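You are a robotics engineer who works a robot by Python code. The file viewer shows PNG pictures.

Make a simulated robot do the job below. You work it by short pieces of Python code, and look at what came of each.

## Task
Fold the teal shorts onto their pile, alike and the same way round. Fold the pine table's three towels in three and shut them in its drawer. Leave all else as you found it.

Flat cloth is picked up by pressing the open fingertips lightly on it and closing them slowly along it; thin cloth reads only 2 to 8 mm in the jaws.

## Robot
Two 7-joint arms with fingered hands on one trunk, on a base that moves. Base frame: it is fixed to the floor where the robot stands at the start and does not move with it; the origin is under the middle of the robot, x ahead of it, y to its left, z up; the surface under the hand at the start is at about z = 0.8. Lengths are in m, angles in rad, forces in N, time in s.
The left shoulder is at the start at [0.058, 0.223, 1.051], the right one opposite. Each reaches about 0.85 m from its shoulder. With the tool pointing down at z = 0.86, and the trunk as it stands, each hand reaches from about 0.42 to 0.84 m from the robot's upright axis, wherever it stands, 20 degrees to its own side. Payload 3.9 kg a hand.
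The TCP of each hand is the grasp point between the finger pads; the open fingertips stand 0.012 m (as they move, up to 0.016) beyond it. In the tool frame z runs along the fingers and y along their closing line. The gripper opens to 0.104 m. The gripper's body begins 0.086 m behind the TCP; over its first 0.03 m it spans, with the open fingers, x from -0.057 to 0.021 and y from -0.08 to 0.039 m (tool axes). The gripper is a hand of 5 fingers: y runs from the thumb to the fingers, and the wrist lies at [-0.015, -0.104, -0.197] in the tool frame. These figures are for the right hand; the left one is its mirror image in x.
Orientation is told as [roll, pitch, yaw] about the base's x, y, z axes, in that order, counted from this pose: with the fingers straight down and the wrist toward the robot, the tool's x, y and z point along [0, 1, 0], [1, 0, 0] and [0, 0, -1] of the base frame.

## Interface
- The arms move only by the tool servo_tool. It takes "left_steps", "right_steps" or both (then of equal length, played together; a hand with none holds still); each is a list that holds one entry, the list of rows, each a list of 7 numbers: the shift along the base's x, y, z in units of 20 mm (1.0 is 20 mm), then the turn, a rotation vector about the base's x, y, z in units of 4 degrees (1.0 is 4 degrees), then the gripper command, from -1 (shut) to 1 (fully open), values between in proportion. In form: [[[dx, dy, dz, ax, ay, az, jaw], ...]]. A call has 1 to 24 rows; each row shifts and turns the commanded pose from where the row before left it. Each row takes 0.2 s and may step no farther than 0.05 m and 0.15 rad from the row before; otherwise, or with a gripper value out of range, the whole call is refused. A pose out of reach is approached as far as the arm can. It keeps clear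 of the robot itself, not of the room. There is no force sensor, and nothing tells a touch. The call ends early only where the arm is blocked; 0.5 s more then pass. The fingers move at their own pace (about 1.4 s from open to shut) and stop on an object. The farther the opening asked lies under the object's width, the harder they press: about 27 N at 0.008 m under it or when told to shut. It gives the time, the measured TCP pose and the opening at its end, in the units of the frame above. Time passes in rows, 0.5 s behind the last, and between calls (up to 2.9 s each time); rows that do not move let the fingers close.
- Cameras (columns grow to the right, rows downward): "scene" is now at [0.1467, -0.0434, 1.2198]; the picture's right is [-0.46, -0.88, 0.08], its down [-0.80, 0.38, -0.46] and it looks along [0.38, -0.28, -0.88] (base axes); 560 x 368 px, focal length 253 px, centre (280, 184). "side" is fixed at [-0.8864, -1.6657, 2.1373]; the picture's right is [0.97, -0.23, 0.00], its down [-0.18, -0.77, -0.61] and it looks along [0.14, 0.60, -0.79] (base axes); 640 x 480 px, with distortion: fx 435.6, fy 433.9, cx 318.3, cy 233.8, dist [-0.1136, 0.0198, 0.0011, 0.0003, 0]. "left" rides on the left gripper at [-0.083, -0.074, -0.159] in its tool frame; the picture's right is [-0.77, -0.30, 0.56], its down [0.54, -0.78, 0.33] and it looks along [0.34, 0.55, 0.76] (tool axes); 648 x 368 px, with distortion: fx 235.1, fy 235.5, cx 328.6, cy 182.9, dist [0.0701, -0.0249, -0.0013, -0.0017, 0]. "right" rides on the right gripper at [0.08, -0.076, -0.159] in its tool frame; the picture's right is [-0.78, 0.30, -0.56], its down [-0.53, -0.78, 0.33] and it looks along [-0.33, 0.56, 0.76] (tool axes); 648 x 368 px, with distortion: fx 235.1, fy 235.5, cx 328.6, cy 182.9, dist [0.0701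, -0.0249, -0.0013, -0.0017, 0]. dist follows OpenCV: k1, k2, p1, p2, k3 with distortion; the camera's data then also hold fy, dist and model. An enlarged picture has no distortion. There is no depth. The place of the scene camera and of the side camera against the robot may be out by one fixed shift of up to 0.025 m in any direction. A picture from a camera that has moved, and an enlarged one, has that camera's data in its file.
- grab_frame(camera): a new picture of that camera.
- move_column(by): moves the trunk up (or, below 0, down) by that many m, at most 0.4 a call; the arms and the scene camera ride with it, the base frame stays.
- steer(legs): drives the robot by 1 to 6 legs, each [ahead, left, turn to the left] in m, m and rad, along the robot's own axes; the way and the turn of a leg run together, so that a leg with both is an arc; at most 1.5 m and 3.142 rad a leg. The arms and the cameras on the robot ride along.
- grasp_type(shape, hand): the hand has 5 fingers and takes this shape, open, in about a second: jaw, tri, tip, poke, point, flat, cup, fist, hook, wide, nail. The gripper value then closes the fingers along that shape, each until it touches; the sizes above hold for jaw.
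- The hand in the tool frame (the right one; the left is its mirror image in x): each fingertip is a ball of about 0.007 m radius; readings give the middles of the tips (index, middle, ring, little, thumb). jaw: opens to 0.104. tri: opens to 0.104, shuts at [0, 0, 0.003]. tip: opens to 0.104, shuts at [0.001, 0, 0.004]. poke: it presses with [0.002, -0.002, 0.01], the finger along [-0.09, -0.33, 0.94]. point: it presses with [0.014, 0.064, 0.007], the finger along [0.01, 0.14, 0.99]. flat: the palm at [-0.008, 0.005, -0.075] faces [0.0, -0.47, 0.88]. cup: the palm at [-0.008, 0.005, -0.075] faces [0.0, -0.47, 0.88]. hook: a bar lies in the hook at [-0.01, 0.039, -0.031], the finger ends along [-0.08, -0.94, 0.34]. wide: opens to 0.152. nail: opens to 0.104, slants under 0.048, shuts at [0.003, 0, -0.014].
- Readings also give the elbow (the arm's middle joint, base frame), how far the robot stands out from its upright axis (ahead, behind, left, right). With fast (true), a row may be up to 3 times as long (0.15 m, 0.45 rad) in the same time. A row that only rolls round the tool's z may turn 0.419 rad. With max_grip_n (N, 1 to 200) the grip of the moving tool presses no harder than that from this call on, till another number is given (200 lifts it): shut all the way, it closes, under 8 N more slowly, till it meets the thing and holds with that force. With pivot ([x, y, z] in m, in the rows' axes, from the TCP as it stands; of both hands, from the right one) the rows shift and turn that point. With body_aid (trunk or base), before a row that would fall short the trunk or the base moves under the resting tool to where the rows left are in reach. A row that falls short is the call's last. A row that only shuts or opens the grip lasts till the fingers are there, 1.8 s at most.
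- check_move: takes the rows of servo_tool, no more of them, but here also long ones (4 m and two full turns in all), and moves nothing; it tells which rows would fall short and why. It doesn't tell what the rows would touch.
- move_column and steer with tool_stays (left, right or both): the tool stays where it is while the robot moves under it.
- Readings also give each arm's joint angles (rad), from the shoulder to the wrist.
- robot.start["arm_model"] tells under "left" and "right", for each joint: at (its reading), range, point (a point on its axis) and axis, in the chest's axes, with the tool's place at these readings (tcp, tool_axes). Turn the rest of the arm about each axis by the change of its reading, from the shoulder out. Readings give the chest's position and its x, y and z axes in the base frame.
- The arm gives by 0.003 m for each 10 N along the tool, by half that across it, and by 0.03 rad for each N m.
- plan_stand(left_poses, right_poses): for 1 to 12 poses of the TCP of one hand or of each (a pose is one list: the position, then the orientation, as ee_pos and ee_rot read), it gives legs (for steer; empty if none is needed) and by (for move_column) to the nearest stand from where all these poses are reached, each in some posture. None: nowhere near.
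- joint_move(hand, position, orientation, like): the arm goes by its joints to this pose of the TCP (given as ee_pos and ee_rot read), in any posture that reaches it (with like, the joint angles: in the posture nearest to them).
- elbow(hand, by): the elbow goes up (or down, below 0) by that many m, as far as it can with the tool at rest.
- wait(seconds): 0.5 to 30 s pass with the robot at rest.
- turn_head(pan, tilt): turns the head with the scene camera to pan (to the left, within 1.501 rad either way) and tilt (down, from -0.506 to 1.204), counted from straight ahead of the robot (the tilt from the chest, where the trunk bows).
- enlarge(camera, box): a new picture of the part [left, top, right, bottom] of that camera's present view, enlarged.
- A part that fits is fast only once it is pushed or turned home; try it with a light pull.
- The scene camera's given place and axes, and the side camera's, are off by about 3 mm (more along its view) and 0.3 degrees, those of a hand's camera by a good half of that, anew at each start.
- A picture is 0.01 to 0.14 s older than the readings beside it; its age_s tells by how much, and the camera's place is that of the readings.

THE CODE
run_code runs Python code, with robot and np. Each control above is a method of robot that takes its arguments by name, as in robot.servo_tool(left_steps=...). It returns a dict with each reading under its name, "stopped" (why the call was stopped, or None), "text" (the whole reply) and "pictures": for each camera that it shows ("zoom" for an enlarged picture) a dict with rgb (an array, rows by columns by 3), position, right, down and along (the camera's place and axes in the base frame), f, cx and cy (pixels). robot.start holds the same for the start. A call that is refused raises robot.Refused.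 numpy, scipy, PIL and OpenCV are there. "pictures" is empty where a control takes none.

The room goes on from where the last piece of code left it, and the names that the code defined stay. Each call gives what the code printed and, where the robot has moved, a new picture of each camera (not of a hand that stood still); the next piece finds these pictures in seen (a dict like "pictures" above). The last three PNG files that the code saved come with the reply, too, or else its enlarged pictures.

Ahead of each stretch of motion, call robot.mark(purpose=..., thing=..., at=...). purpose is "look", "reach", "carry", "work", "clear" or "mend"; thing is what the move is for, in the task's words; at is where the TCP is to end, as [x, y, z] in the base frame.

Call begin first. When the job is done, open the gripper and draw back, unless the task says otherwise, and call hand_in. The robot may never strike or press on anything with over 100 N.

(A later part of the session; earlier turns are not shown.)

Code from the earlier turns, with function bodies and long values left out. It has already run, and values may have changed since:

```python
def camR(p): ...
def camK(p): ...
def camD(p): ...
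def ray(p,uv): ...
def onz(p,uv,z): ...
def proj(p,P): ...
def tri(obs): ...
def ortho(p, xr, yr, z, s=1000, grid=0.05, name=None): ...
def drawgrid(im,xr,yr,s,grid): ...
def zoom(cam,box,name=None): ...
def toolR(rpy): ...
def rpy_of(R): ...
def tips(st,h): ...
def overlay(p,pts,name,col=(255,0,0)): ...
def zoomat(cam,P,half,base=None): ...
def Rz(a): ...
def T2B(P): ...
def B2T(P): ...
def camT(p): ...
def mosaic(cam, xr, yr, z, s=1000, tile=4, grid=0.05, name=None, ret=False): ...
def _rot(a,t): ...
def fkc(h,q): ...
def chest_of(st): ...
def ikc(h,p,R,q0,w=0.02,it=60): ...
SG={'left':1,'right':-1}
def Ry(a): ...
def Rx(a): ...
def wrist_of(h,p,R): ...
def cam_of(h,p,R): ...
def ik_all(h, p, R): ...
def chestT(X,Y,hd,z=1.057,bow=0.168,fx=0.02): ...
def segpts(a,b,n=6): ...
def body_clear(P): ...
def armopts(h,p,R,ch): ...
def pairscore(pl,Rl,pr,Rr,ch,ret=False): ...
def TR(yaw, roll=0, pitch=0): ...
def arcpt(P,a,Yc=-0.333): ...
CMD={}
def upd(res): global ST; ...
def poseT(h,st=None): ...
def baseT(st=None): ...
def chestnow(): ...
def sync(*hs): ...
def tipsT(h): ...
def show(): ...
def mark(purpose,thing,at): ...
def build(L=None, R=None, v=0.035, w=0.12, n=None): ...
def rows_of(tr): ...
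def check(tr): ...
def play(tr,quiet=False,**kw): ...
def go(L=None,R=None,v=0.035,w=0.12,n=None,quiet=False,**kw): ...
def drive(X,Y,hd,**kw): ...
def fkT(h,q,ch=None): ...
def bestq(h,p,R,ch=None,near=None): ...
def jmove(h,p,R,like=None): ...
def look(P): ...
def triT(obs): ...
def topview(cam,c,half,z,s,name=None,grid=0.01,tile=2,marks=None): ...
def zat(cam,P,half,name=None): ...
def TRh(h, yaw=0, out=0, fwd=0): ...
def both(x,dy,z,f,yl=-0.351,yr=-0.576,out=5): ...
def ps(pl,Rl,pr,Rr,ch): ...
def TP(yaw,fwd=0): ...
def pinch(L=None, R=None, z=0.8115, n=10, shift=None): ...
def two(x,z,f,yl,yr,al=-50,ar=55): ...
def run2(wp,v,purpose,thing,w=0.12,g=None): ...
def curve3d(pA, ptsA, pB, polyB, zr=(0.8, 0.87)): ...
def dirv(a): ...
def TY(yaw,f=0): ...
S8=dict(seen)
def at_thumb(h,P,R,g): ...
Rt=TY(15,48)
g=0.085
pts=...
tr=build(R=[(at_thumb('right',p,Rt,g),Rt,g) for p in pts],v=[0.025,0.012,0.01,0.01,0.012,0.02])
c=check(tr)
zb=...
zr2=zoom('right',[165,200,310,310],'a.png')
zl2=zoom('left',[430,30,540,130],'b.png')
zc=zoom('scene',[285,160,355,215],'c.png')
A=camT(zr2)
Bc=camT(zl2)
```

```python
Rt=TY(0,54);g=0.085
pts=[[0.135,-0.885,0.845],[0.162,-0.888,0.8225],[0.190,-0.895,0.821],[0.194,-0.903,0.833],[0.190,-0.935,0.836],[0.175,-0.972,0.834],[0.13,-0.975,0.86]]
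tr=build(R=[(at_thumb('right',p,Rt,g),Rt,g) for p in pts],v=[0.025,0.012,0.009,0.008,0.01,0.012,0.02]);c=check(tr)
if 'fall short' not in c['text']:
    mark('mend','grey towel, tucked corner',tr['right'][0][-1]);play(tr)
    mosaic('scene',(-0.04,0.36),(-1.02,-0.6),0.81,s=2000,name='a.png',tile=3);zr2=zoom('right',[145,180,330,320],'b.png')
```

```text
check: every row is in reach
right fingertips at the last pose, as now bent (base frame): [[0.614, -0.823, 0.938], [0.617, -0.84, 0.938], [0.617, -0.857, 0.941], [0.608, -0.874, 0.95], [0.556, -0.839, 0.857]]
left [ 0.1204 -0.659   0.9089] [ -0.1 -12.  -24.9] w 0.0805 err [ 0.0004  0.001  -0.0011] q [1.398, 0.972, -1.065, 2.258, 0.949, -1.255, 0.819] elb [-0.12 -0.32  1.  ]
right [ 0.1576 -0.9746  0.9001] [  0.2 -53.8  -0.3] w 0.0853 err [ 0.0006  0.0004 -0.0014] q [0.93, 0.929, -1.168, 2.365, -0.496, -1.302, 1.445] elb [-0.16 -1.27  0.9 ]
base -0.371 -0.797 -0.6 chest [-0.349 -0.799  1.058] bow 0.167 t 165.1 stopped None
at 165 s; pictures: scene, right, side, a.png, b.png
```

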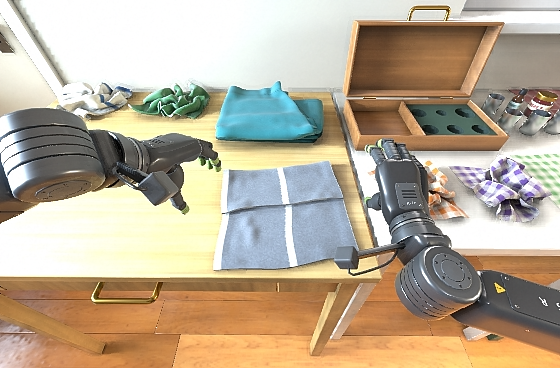

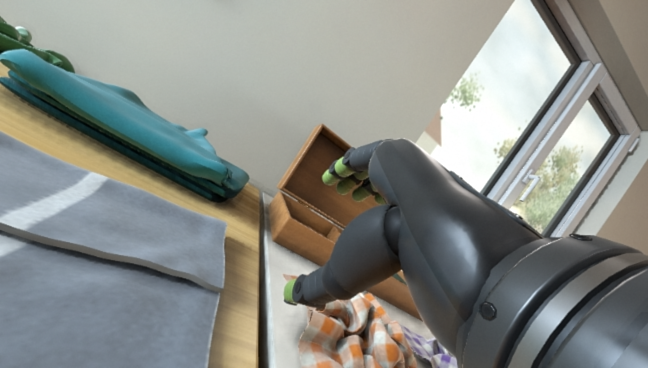

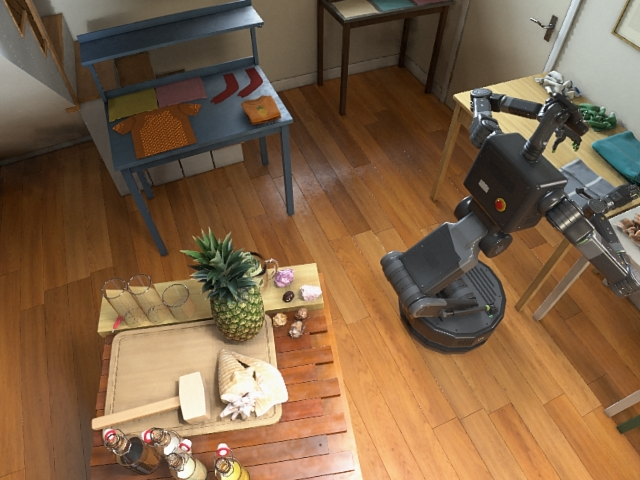

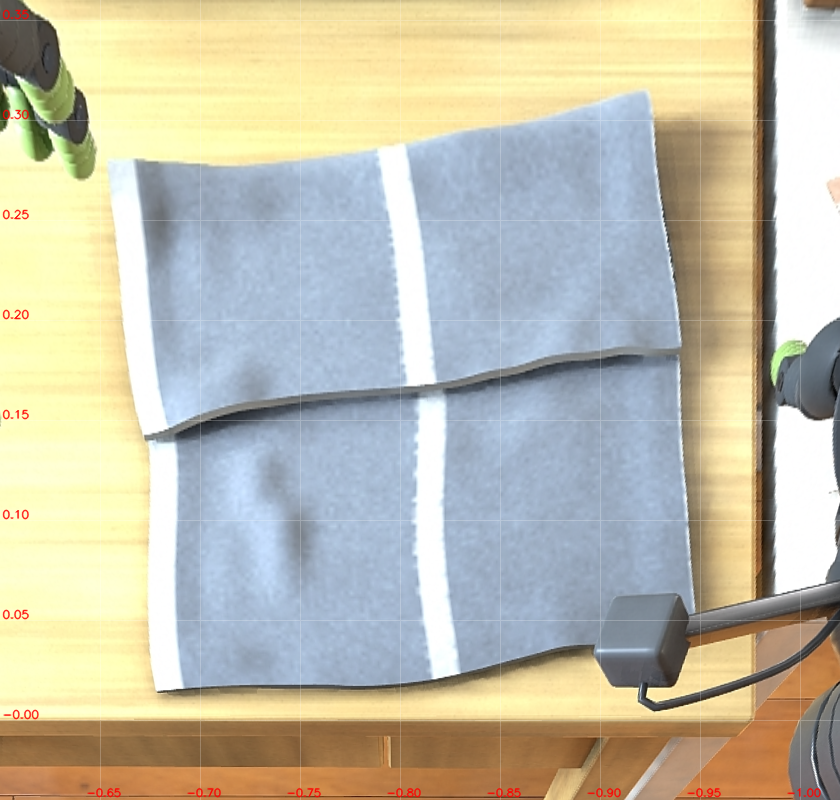

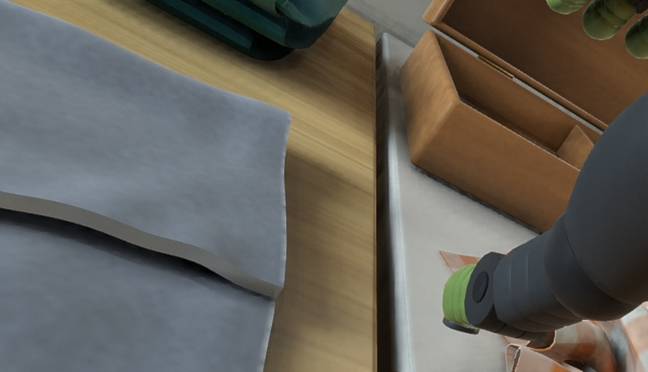

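```python
def at_fingers(h,P,R,g): return np.array(P,float)-R@np.array([0.0025*SG[h],g/2+0.007,0.004])
for X in (-0.44,-0.47,-0.50):
  for yw in (10,20):
    ch=chestT(X,-0.80,0)
    o=[]
    Rl,Rr=TY(-yw,42),TY(yw,42)
    o.append(ps(at_fingers('left',[0.002,-0.705,0.809],Rl,0.07),Rl,at_fingers('right',[0.002,-0.92,0.809],Rr,0.07),Rr,ch))
    o.append(ps([-0.016,-0.70,0.806],Rl,[-0.016,-0.915,0.806],Rr,ch))
    for x,z,f in ((0.1,0.92,20),(0.2,0.85,0),(0.2,0.84,-15)):
        o.append(ps([x,-0.70,z],TY(-yw,f),[x,-0.915,z],TY(yw,f),ch))
    print(X,yw,o)
```

```text
-0.44 10 [(0.04, 2.45, 2.48), (0.02, 2.48, 2.49), (-0.02, 2.16, 2.17), (-0.1, 1.49, 1.5), (-0.18, 1.19, 1.2)]
-0.44 20 [(0.05, 2.46, 2.46), (0.03, 2.48, 2.48), (0.23, 2.15, 2.15), (0.06, 1.47, 1.48), (-0.09, 1.16, 1.18)]
-0.47 10 [(0.08, 2.39, 2.41), (0.05, 2.4, 2.42), (-0.02, 2.05, 2.06), (-0.1, 1.33, 1.35), (-0.18, 0.98, 1.0)]
-0.47 20 [(0.12, 2.39, 2.39), (0.11, 2.4, 2.4), (0.23, 2.03, 2.04), (0.06, 1.31, 1.32), (-0.09, 0.96, 0.97)]
-0.5 10 [(0.08, 2.32, 2.34), (0.05, 2.32, 2.34), (-0.02, 1.94, 1.95), (-0.1, 1.16, 1.17), (-0.18, 0.72, 0.74)]
-0.5 20 [(0.2, 2.31, 2.31), (0.19, 2.31, 2.32), (0.23, 1.91, 1.92), (0.06, 1.13, 1.14), (-0.09, 0.68, 0.7)]
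at 165 s; pictures: none, as the robot has not moved
```

```python
mark('reach','grey towel, near edge',[0.03,-0.93,0.79])
drive(-0.48,-0.81,0)
def fw(h,P,yaw,f,g): R=TY(yaw,f);return (at_fingers(h,P,R,g),R,g)
PL=np.array([0.054,-0.706,0.809]);PR=np.array([0.077,-0.913,0.809])
up=np.array([0,0,0.04])
tr=build(L=[fw('left',PL+up,-22,22,0.1),fw('left',PL,-22,22,0.1)],R=[fw('right',PR+up,22,22,0.1),fw('right',PR,22,22,0.1)],v=[0.025,0.01]);c=check(tr)
if 'fall short' not in c['text']:
    play(tr);print(tipsT('left'),tipsT('right'))
    zat('left',PL,110,'a.png');zat('right',PR,110,'b.png')
```

```text
left [ 0.0111 -0.6667  0.9088] [ -0.1 -12.  -24.2] w 0.0805 err [0. 0. 0.] q [1.398, 0.972, -1.065, 2.258, 0.949, -1.255, 0.82] elb [-0.23 -0.33  1.  ]
right [ 0.0522 -0.9821  0.8998] [  0.1 -53.8   0.4] w 0.0853 err [0. 0. 0.] q [0.93, 0.929, -1.168, 2.363, -0.496, -1.3, 1.445] elb [-0.26 -1.29  0.9 ]
base -0.473 -0.811 0.3 chest [-0.456 -0.812  1.058] bow 0.167 t 167.0 stopped None
check: every row is in reach
left fingertips at the last pose, as now bent (base frame): [[0.422, -0.595, 0.806], [0.426, -0.578, 0.806], [0.428, -0.561, 0.808], [0.426, -0.545, 0.822], [0.337, -0.57, 0.771]]
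right fingertips at the last pose, as now bent (base frame): [[0.483, -0.784, 0.807], [0.491, -0.799, 0.806], [0.499, -0.814, 0.81], [0.503, -0.83, 0.824], [0.406, -0.839, 0.769]]
left [ 0.0016 -0.6879  0.792 ] [  0.2 -22.1 -21.9] w 0.0969 err [-0.001   0.0001  0.0006] q [1.005, 0.963, -1.203, 2.309, 0.239, -1.03, 1.086] elb [-0.27 -0.33  0.92]
right [ 0.0253 -0.9311  0.7922] [ -0.1 -22.3  22. ] w 0.0958 err [-0.0003 -0.0001  0.0008] q [1.073, 0.939, -1.244, 2.236, 0.264, -0.997, 1.093] elb [-0.25 -1.29  0.93]
base -0.473 -0.811 0.5 chest [-0.457 -0.812  1.058] bow 0.165 t 169.5 stopped None
[[ 0.0492 -0.7135  0.8105]
 [ 0.0573 -0.6981  0.8106]
 [ 0.0605 -0.6816  0.8139]
 [ 0.0579 -0.6647  0.8287]
 [-0.0473 -0.6685  0.7681]] [[ 0.0739 -0.9051  0.8113]
 [ 0.0805 -0.921   0.8108]
 [ 0.0851 -0.9376  0.8139]
 [ 0.0829 -0.9547  0.8301]
 [-0.024  -0.9506  0.768 ]]
at 170 s; pictures: scene, right, left, side, a.png, b.png
```

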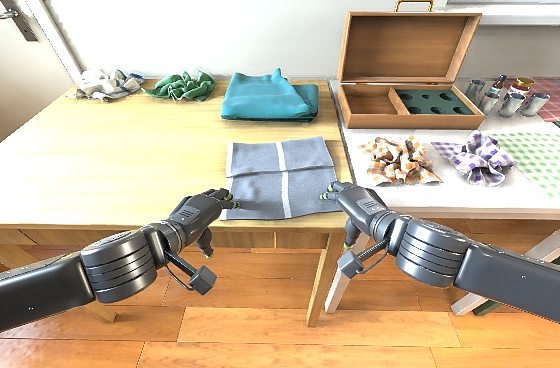

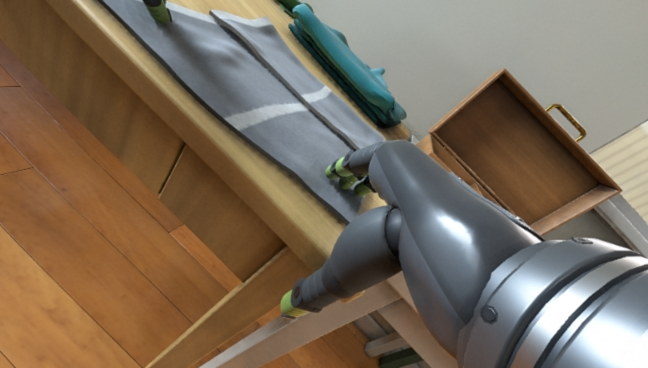

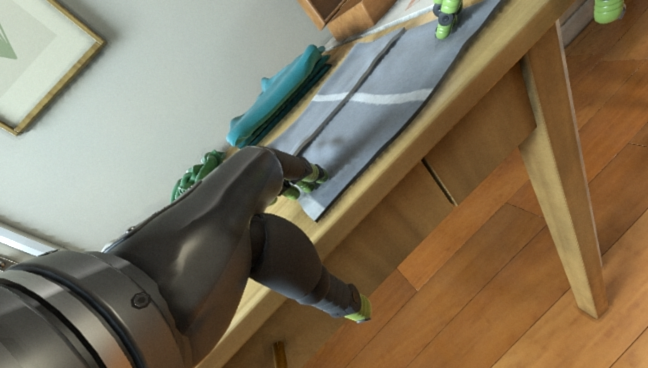

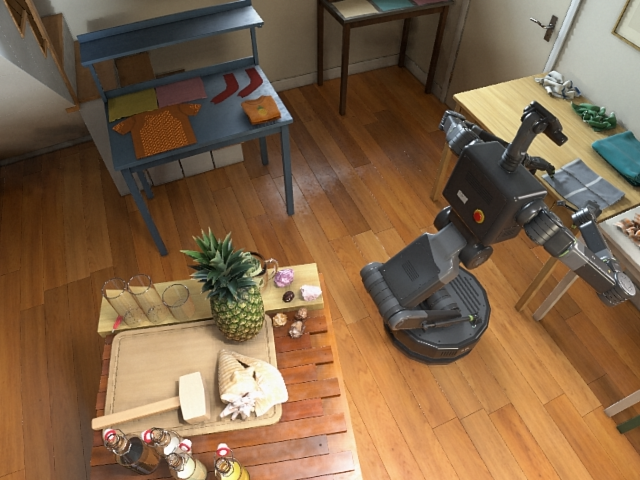

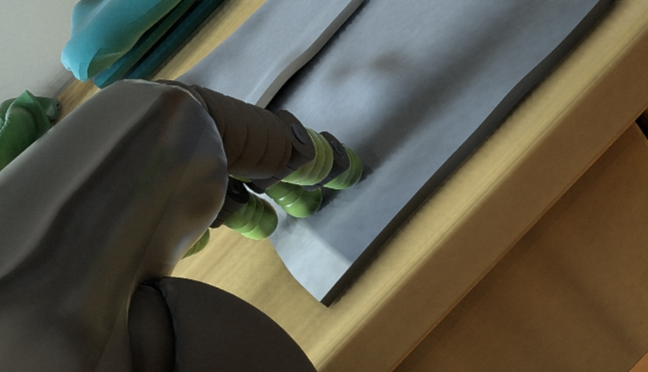

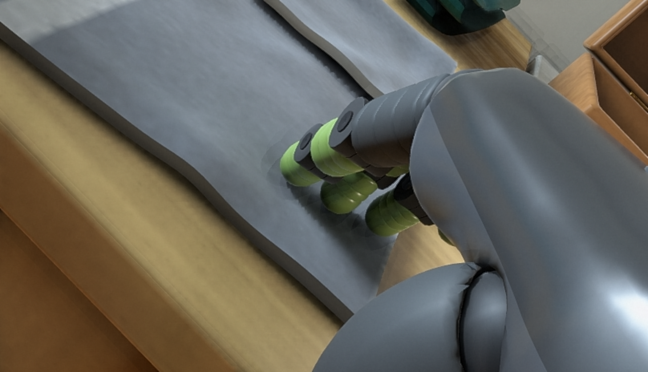

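```python
mark('work','grey towel, near edge',[-0.03,-0.92,0.78])
go(L=[fw('left',[0.004,-0.700,0.8082],-22,42,0.085)],R=[fw('right',[0.004,-0.908,0.8082],22,42,0.085)],v=0.012,w=0.06,max_grip_n=12)
print(tipsT('left'),tipsT('right'))
zat('left',[0,-0.7,0.8],110,'a.png');zat('right',[0,-0.91,0.8],110,'b.png');mosaic('scene',(-0.08,0.32),(-1.02,-0.6),0.81,s=2000,name='c.png',tile=4);
```

```text
left [-0.0345 -0.6879  0.7797] [ -0.1 -42.4 -21.8] w 0.0861 err [-0.001  -0.0003  0.0016] q [0.56, 1.026, -1.131, 2.363, -0.609, -0.84, 1.466] elb [-0.34 -0.32  0.88]
right [-0.0345 -0.9202  0.7794] [ -0.1 -42.3  21.9] w 0.0868 err [-0.001   0.0002  0.0013] q [0.639, 0.99, -1.227, 2.367, -0.613, -0.915, 1.466] elb [-0.32 -1.3   0.88]
base -0.473 -0.811 0.3 chest [-0.458 -0.812  1.058] bow 0.166 t 171.4 stopped None
[[-0.0012 -0.7078  0.8095]
 [ 0.006  -0.6928  0.8102]
 [ 0.0074 -0.6752  0.812 ]
 [ 0.0059 -0.6575  0.8223]
 [-0.0623 -0.6768  0.7476]] [[-0.0002 -0.8995  0.8102]
 [ 0.0066 -0.9149  0.8102]
 [ 0.0091 -0.9319  0.8123]
 [ 0.0053 -0.9507  0.8241]
 [-0.0655 -0.9326  0.7442]]
at 172 s; pictures: scene, right, left, side, a.png, b.png, c.png
```

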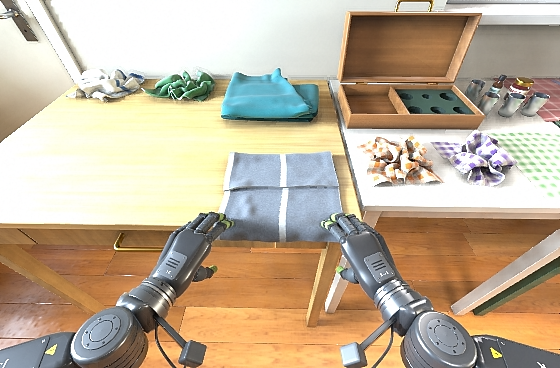

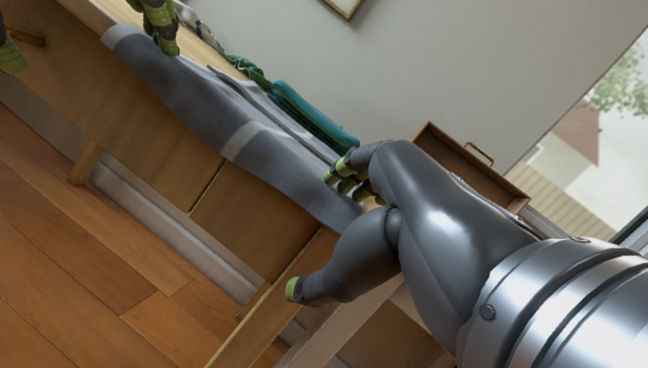

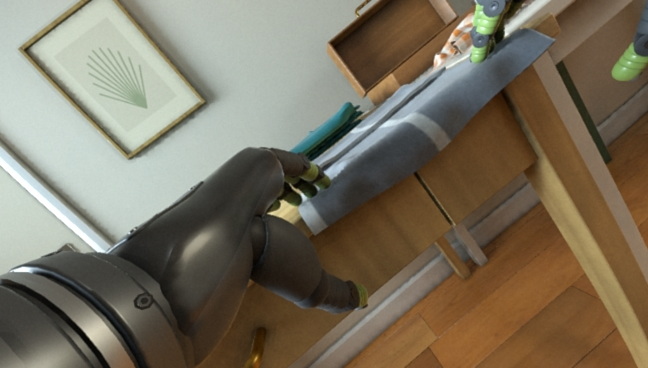

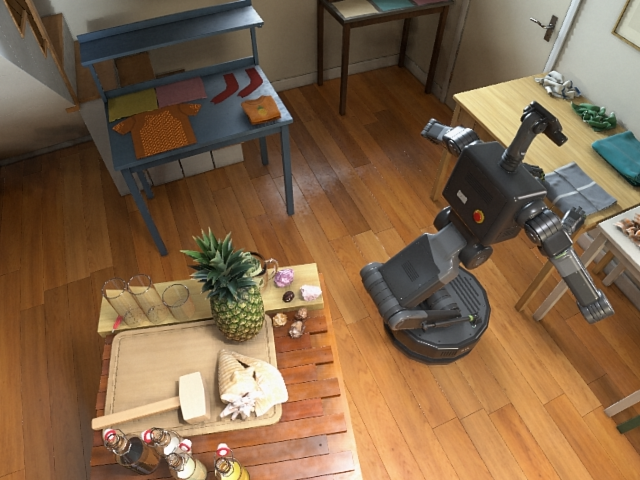

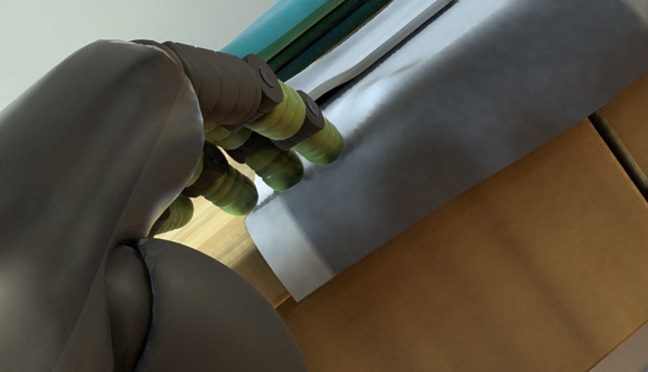

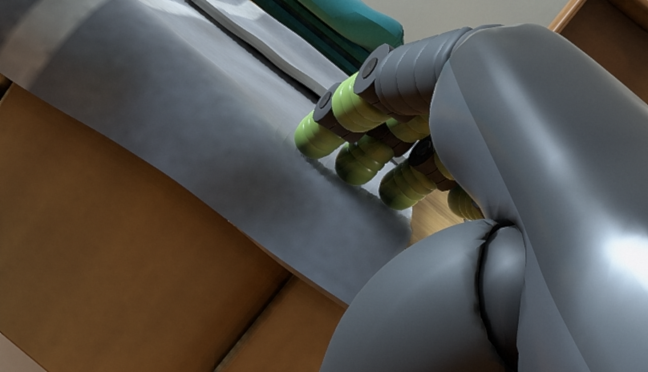

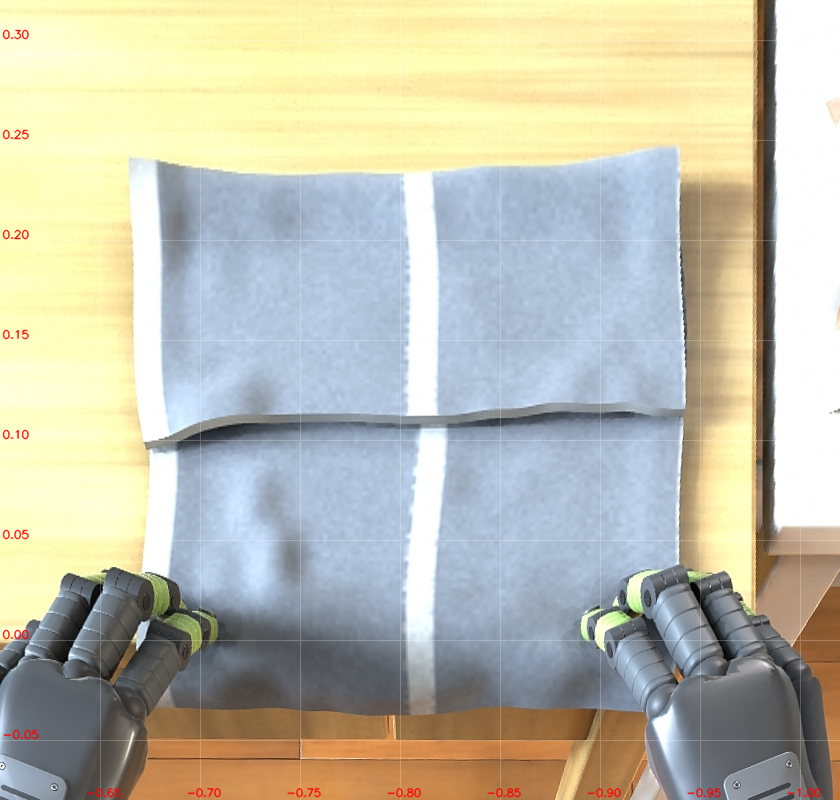

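```python
def tw(h,P,yaw,f,g): R=TY(yaw,f);return (at_thumb(h,P,R,g),R,g)
mark('reach','grey towel, near edge',[-0.012,-0.915,0.8])
tr=build(L=[tw('left',[-0.024,-0.692,0.764],-18,56,0.06)],R=[tw('right',[-0.024,-0.918,0.764],18,56,0.06)],v=0.012,w=0.06);c=check(tr)
if 'fall short' not in c['text']:
    play(tr);print(tipsT('left'),tipsT('right'))
    za=zat('left',[-0.01,-0.7,0.79],90,'a.png');zb=zat('right',[-0.01,-0.91,0.79],90,'b.png');zc=zat('right',[-0.01,-0.7,0.79],70,'c.png')
```

```text
check: every row is in reach
left fingertips at the last pose, as now bent (base frame): [[0.401, -0.601, 0.836], [0.404, -0.584, 0.836], [0.403, -0.567, 0.838], [0.392, -0.55, 0.846], [0.347, -0.587, 0.753]]
right fingertips at the last pose, as now bent (base frame): [[0.435, -0.782, 0.836], [0.444, -0.797, 0.836], [0.448, -0.813, 0.838], [0.445, -0.832, 0.846], [0.389, -0.814, 0.754]]
left [-0.0062 -0.6977  0.7958] [  0.3 -55.8 -18.4] w 0.0609 err [ 0.0001  0.     -0.0003] q [0.476, 0.899, -1.082, 2.241, -1.002, -0.843, 1.66] elb [-0.35 -0.34  0.85]
right [-0.0057 -0.9125  0.7958] [  0.  -55.9  18.1] w 0.0601 err [ 0.0006 -0.0003 -0.0003] q [0.541, 0.878, -1.166, 2.238, -0.995, -0.908, 1.656] elb [-0.33 -1.28  0.85]
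base -0.473 -0.811 0.5 chest [-0.458 -0.812  1.058] bow 0.165 t 174.1 stopped None
[[ 0.0151 -0.7112  0.8242]
 [ 0.0205 -0.6952  0.8247]
 [ 0.0229 -0.678   0.8273]
 [ 0.0184 -0.6609  0.8353]
 [-0.0239 -0.6916  0.7622]] [[ 0.0164 -0.8989  0.8247]
 [ 0.0208 -0.9158  0.8241]
 [ 0.0231 -0.9319  0.8274]
 [ 0.0184 -0.9487  0.8319]
 [-0.0234 -0.9184  0.7621]]
at 174 s; pictures: scene, right, left, side, a.png, b.png, c.png
```

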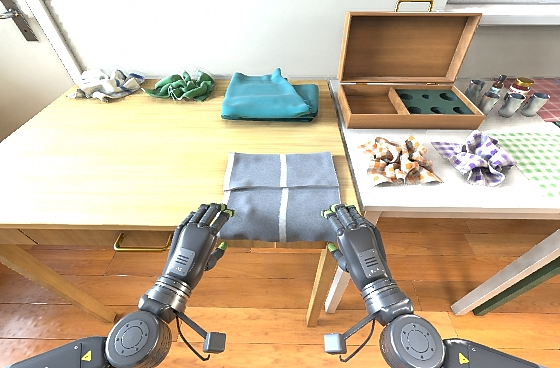

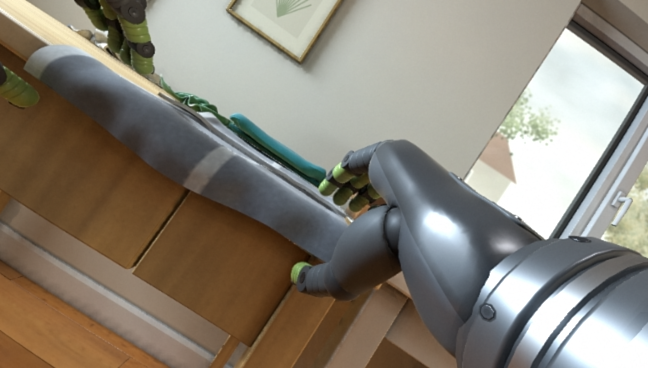

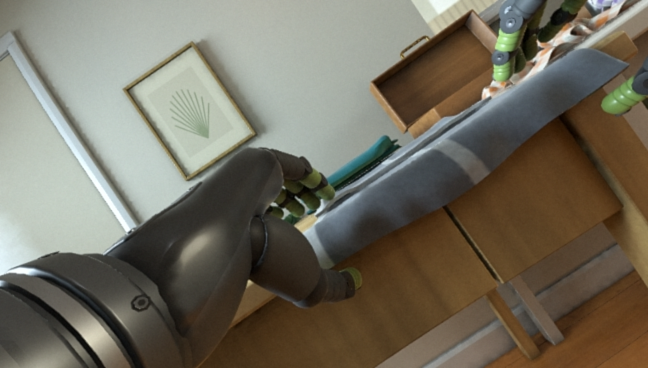

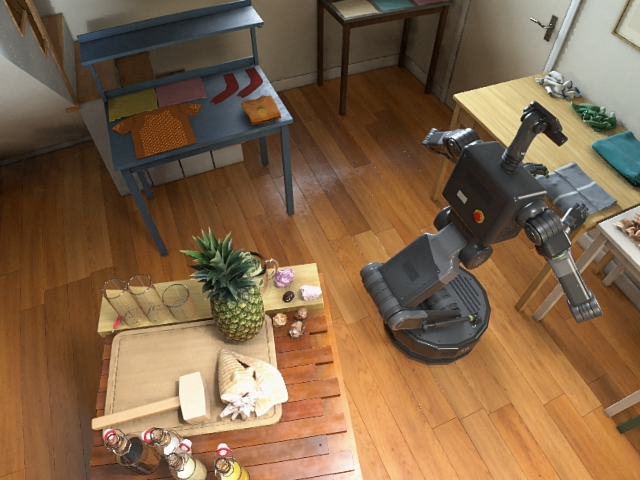

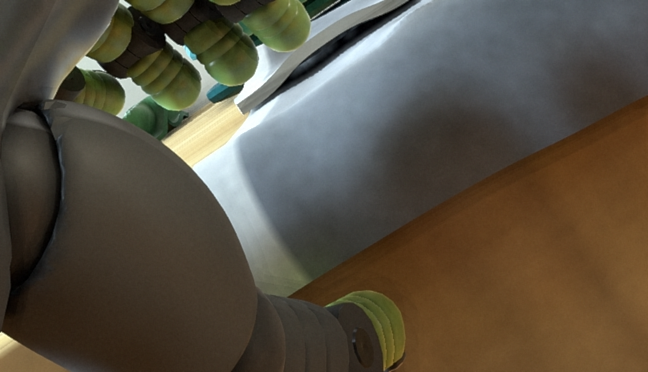

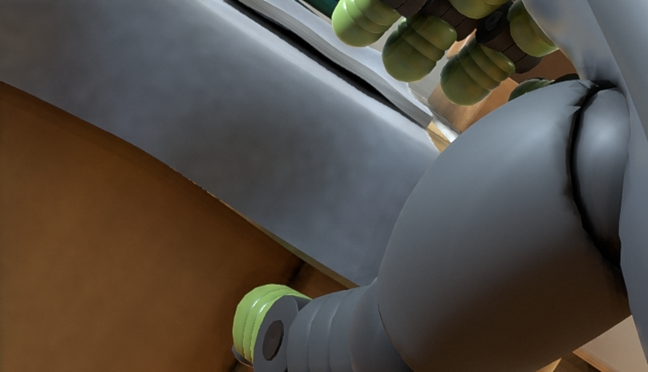

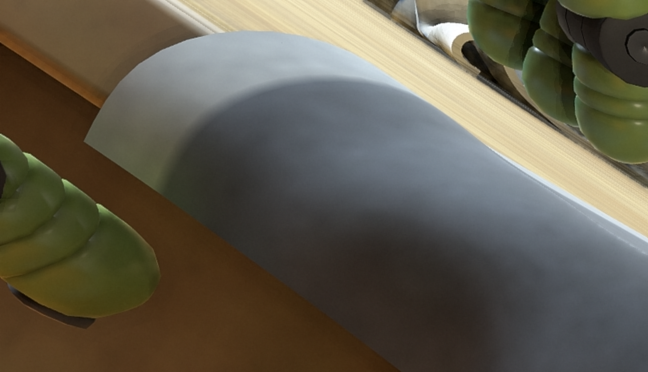

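```python
def ony(p,uv,y):
    p=camT(p);d=ray(p,uv);o=p['position'];return o+d*(y-o[1])/d[1]
print(ony(zc,(85,141),-0.672),ony(seen['left'],(629,64),-0.94))
go(L=[tw('left',[-0.0165,-0.694,0.772],-18,56,0.052),tw('left',[-0.017,-0.696,0.790],-18,56,0.025),tw('left',[-0.017,-0.697,0.803],-18,56,0.0)],
   R=[tw('right',[-0.0165,-0.917,0.772],18,56,0.052),tw('right',[-0.017,-0.915,0.790],18,56,0.025),tw('right',[-0.017,-0.914,0.803],18,56,0.0)],n=9,max_grip_n=12)
print(tipsT('left'),tipsT('right'))
za=zat('left',[-0.01,-0.7,0.8],90,'a.png');zb=zat('right',[-0.01,-0.91,0.8],90,'b.png');zc=zat('right',[-0.01,-0.7,0.8],70,'c.png')
```

```text
[-0.016  -0.672   0.7766] [-0.0206 -0.94    0.7809]
left [-0.0155 -0.6975  0.8102] [  0.3 -55.9 -18.4] w 0.0 err [-0.0003  0.0001 -0.    ] q [0.471, 0.918, -1.075, 2.3, -0.963, -0.867, 1.614] elb [-0.35 -0.34  0.85]
right [-0.0147 -0.9132  0.8105] [  0.  -55.9  18.1] w 0.0 err [0.0005 0.0002 0.0003] q [0.538, 0.897, -1.155, 2.299, -0.96, -0.93, 1.611] elb [-0.33 -1.28  0.85]
base -0.473 -0.811 0.5 chest [-0.458 -0.812  1.058] bow 0.165 t 176.3 stopped None
[[-0.0101 -0.7059  0.8125]
 [-0.0044 -0.6896  0.8129]
 [-0.0036 -0.6718  0.8158]
 [-0.0069 -0.6542  0.8239]
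 [-0.018  -0.6963  0.7978]] [[-0.0108 -0.9045  0.8115]
 [-0.0048 -0.9216  0.8136]
 [-0.003  -0.9377  0.8163]
 [-0.0066 -0.9556  0.8244]
 [-0.0169 -0.9152  0.7985]]
at 177 s; pictures: scene, right, left, side, a.png, b.png, c.png
```

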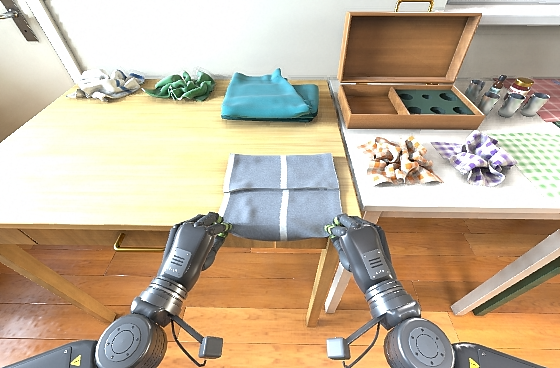

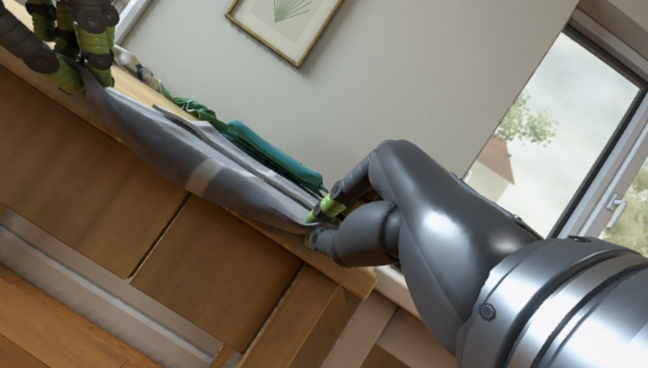

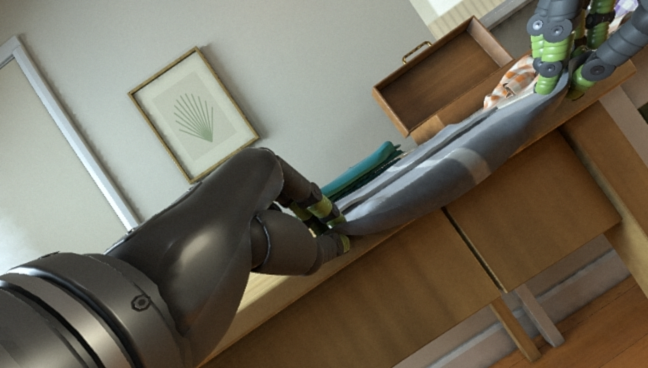

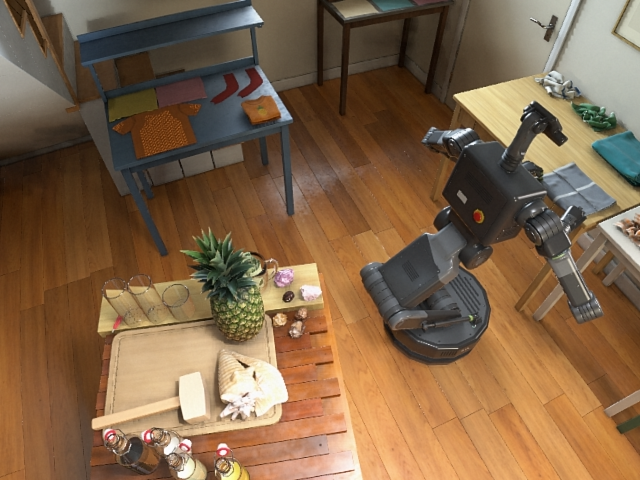

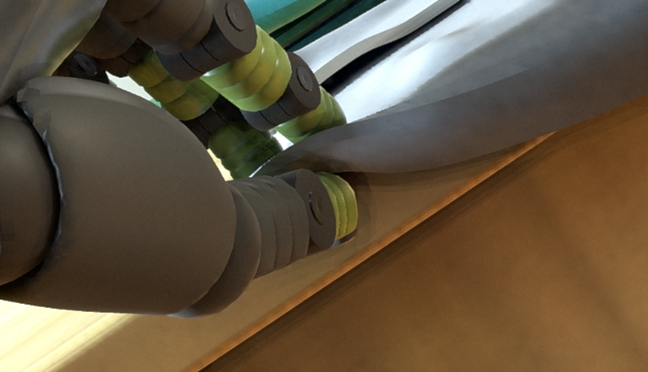

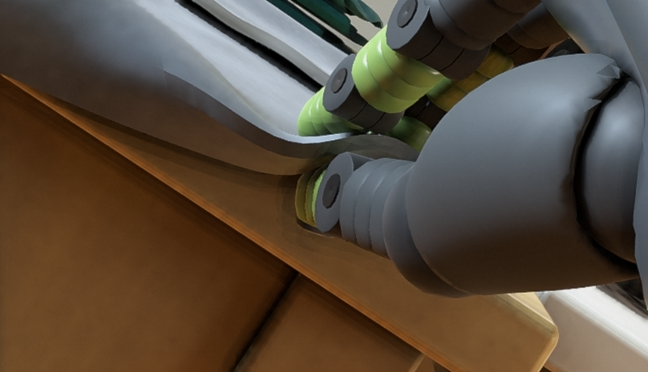

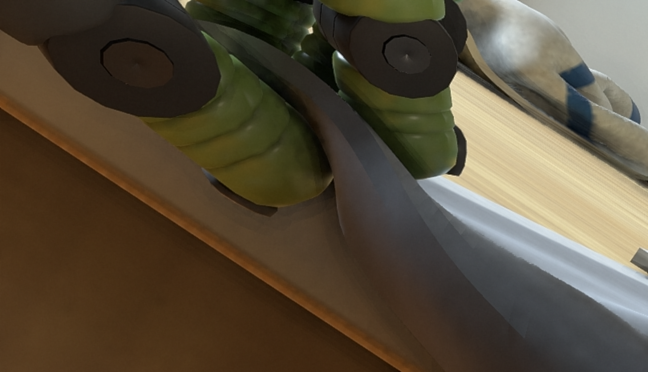

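```python
def sym(x,z,f,yl,yr,yaw=20): return ([x,yl,z],TY(-yaw,f)),([x,yr,z],TY(yaw,f))
go(L=[(None,)],R=[(None,)],n=1,max_grip_n=20)
yl,yr=-0.695,-0.915
run2([sym(-0.008,0.83,50,yl,yr,18),sym(0.025,0.872,36,yl,yr),sym(0.09,0.908,18,yl,yr,22)],0.014,'work','grey towel, second fold',w=0.09)
zb=zoom('side',[540,150,630,220],'a.png');za=zat('left',CMD['left'][0],110,'b.png');
```

```text
left [-0.0154 -0.6974  0.8106] [  0.3 -55.9 -18.5] w 0.0 err [-0.0002  0.0002  0.0004] q [0.473, 0.92, -1.073, 2.302, -0.963, -0.867, 1.614] elb [-0.35 -0.34  0.85]
right [-0.0147 -0.9133  0.8108] [  0.  -56.   18.1] w 0.0 err [0.0005 0.0001 0.0006] q [0.538, 0.897, -1.155, 2.299, -0.96, -0.93, 1.611] elb [-0.33 -1.28  0.85]
base -0.473 -0.811 0.3 chest [-0.458 -0.812  1.058] bow 0.165 t 177.7 stopped None
check: every row is in reach
left fingertips at the last pose, as now bent (base frame): [[0.472, -0.58, 0.905], [0.474, -0.562, 0.905], [0.472, -0.543, 0.908], [0.472, -0.528, 0.92], [0.458, -0.569, 0.901]]
right fingertips at the last pose, as now bent (base frame): [[0.505, -0.779, 0.905], [0.516, -0.793, 0.904], [0.52, -0.81, 0.908], [0.526, -0.825, 0.92], [0.5, -0.791, 0.901]]
left [ 0.0895 -0.6957  0.9093] [  0.  -18.  -22.4] w 0.0 err [-0.0005 -0.0007  0.0013] q [1.377, 0.798, -1.077, 2.033, 0.782, -1.171, 0.791] elb [-0.19 -0.37  0.98]
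right [ 0.0901 -0.9133  0.9093] [  0.3 -18.   21.9] w 0.0 err [0.0001 0.0017 0.0013] q [1.395, 0.77, -1.101, 2.033, 0.757, -1.192, 0.836] elb [-0.18 -1.25  0.98]
base -0.473 -0.811 0.5 chest [-0.456 -0.812  1.057] bow 0.168 t 180.6 stopped None
at 181 s; pictures: scene, right, left, side, a.png, b.png
```

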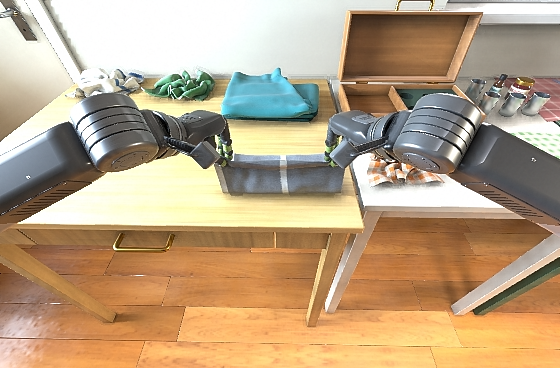

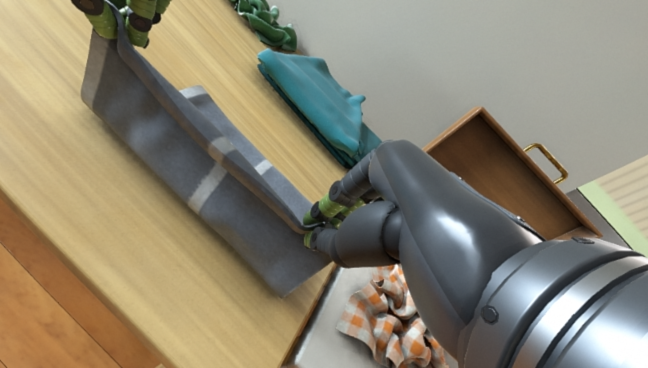

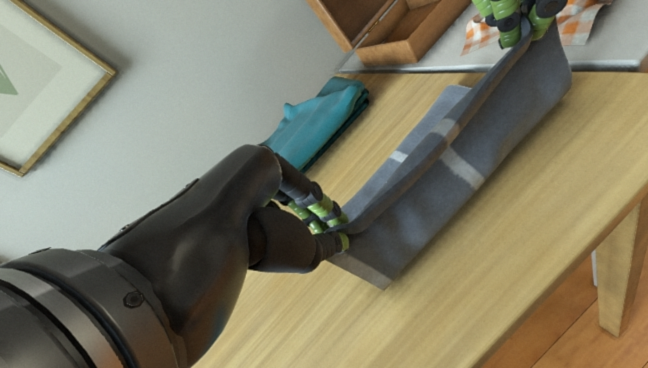

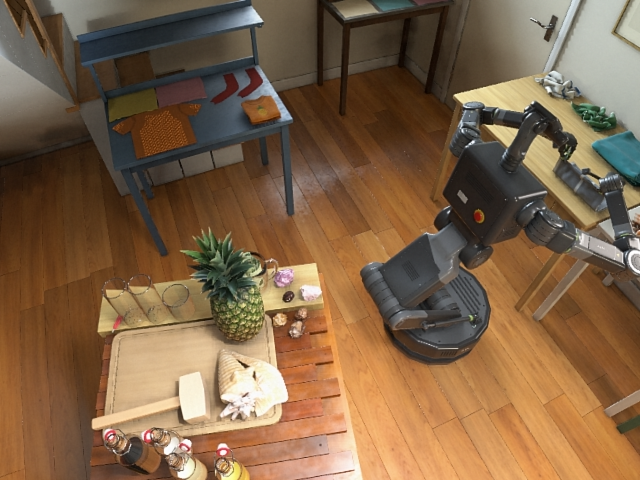

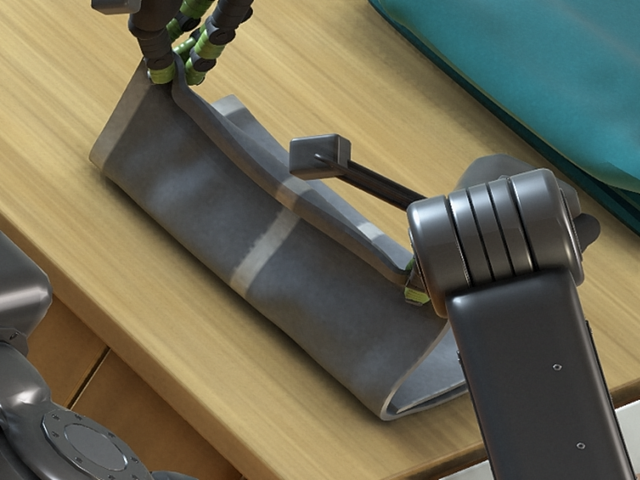

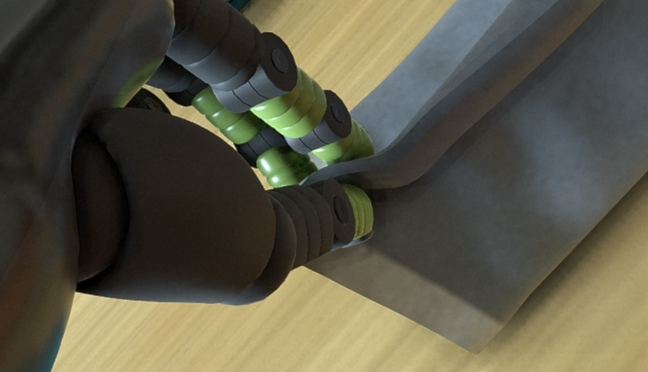

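```python
run2([sym(0.15,0.886,2,yl,yr,24),sym(0.190,0.848,-14,yl,yr,25)],0.013,'work','grey towel, second fold',w=0.09)
zb=zoom('side',[540,150,630,220],'a.png');za=zat('left',CMD['left'][0],130,'b.png');mosaic('scene',(0.0,0.32),(-1.02,-0.6),0.82,s=2000,name='c.png',tile=4);
```

```text
check: every row is in reach
left fingertips at the last pose, as now bent (base frame): [[0.566, -0.562, 0.842], [0.571, -0.544, 0.843], [0.572, -0.526, 0.848], [0.579, -0.513, 0.86], [0.554, -0.55, 0.847]]
right fingertips at the last pose, as now bent (base frame): [[0.601, -0.762, 0.843], [0.612, -0.777, 0.843], [0.62, -0.792, 0.848], [0.632, -0.803, 0.859], [0.596, -0.776, 0.846]]
left [ 0.1899 -0.6971  0.8496] [ -0.5  14.  -25.2] w 0.0 err [-0.0001 -0.0021  0.0016] q [1.583, 0.328, -1.173, 1.028, 1.189, -1.388, 0.194] elb [-0.11 -0.5   1.01]
right [ 0.1911 -0.9117  0.8498] [ 0.6 13.6 25.1] w 0.0 err [0.0011 0.0033 0.0018] q [1.595, 0.318, -1.203, 1.028, 1.199, -1.37, 0.227] elb [-0.1  -1.12  1.01]
base -0.473 -0.811 0.5 chest [-0.454 -0.812  1.057] bow 0.17 t 184.9 stopped None
at 185 s; pictures: scene, right, left, side, a.png, b.png, c.png
```

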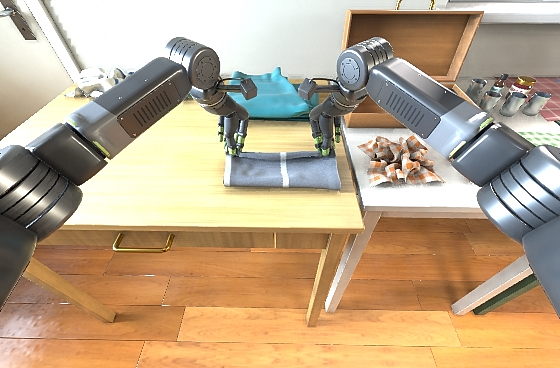

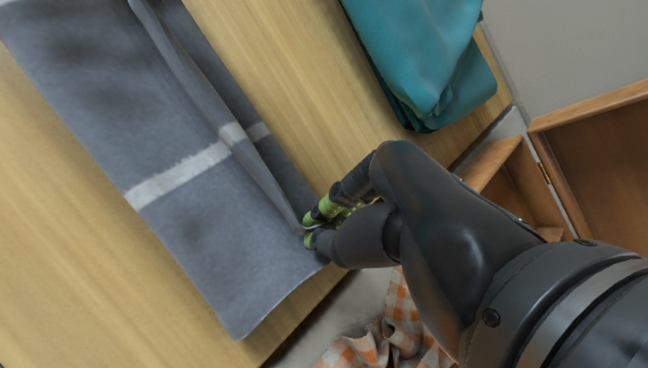

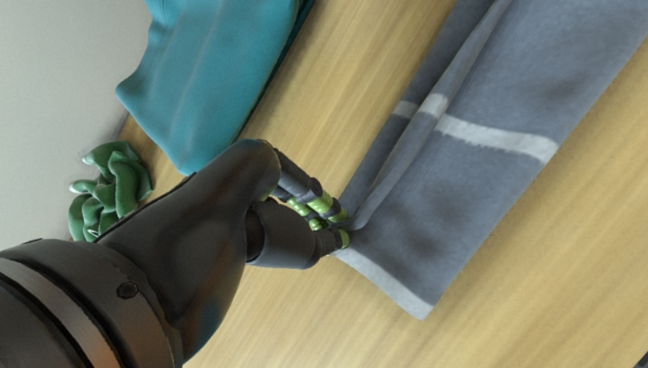

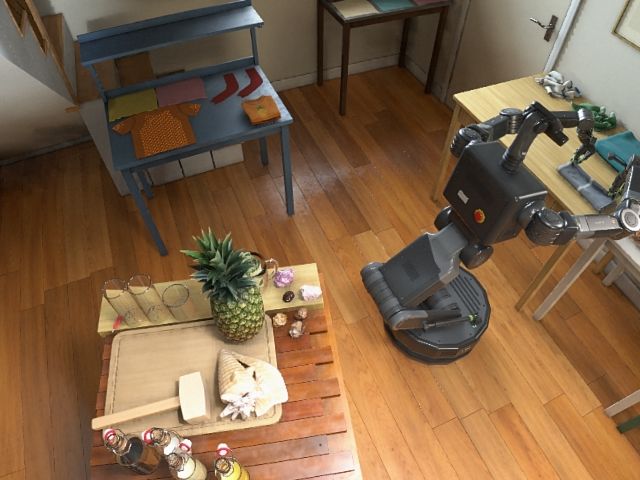

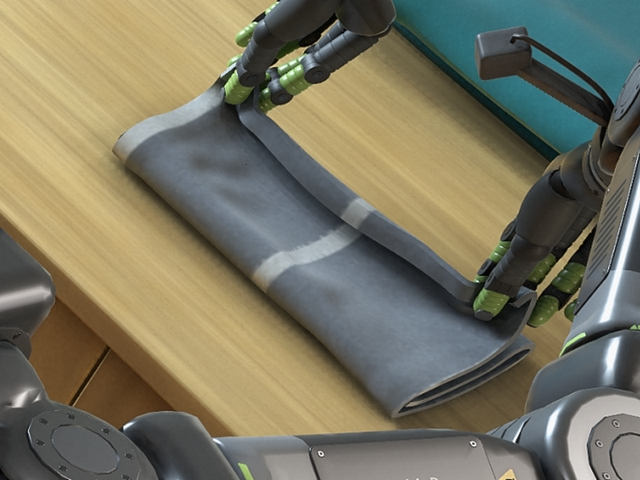

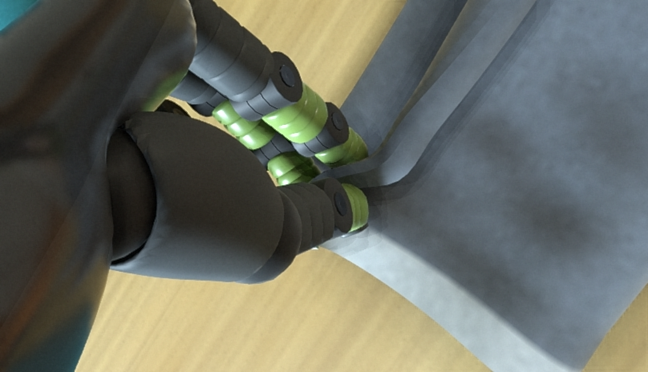

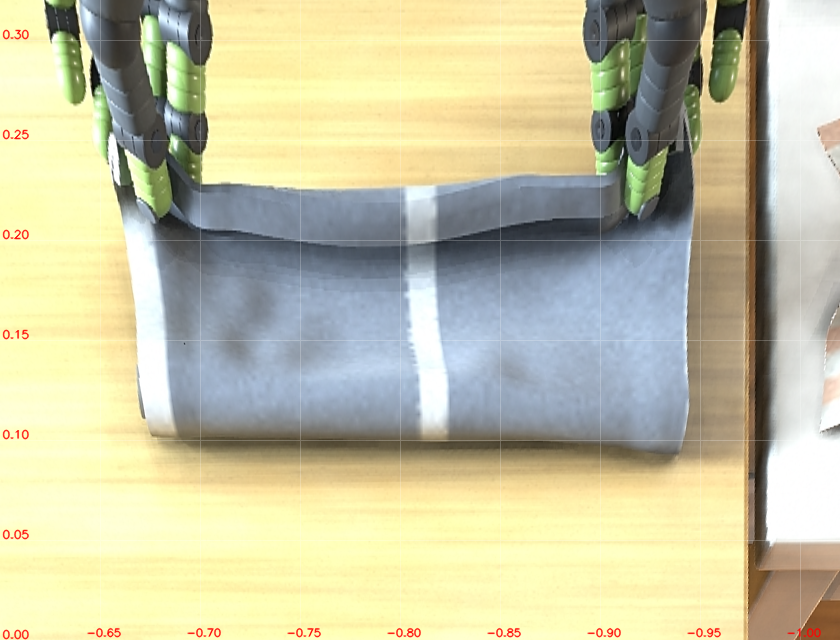

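```python
wp=[sym(0.217,0.851,-10,yl-0.008,yr+0.008,25),sym(0.243,0.856,-4,yl-0.004,yr+0.004,25),sym(0.22,0.93,10,yl+0.03,yr-0.03,25)]
run2(wp,[0.012,0.012,0.025],'clear','grey towel',g=[0.05,0.055,0.06])
zb=zoom('side',[540,150,630,220],'a.png');mosaic('scene',(0.0,0.32),(-1.02,-0.6),0.82,s=2000,name='c.png',tile=4);
```

```text
check: every row is in reach
left fingertips at the last pose, as now bent (base frame): [[0.592, -0.528, 0.926], [0.596, -0.51, 0.927], [0.596, -0.491, 0.93], [0.599, -0.477, 0.942], [0.58, -0.516, 0.925]]
right fingertips at the last pose, as now bent (base frame): [[0.638, -0.785, 0.927], [0.648, -0.8, 0.927], [0.655, -0.816, 0.93], [0.663, -0.83, 0.942], [0.632, -0.799, 0.924]]
left [ 0.219  -0.6647  0.9309] [ -0.1  -9.9 -24.8] w 0.0582 err [-0.001   0.0003  0.0009] q [1.569, 0.565, -1.086, 1.333, 1.121, -1.115, 0.267] elb [-0.14 -0.43  1.01]
right [ 0.2201 -0.9448  0.9309] [  0.1 -10.   24.9] w 0.0591 err [0.0001 0.0002 0.0009] q [1.583, 0.555, -1.115, 1.337, 1.115, -1.107, 0.3] elb [-0.13 -1.19  1.02]
base -0.473 -0.811 0.5 chest [-0.455 -0.812  1.057] bow 0.169 t 188.0 stopped None
at 188 s; pictures: scene, right, left, side, a.png, c.png
```

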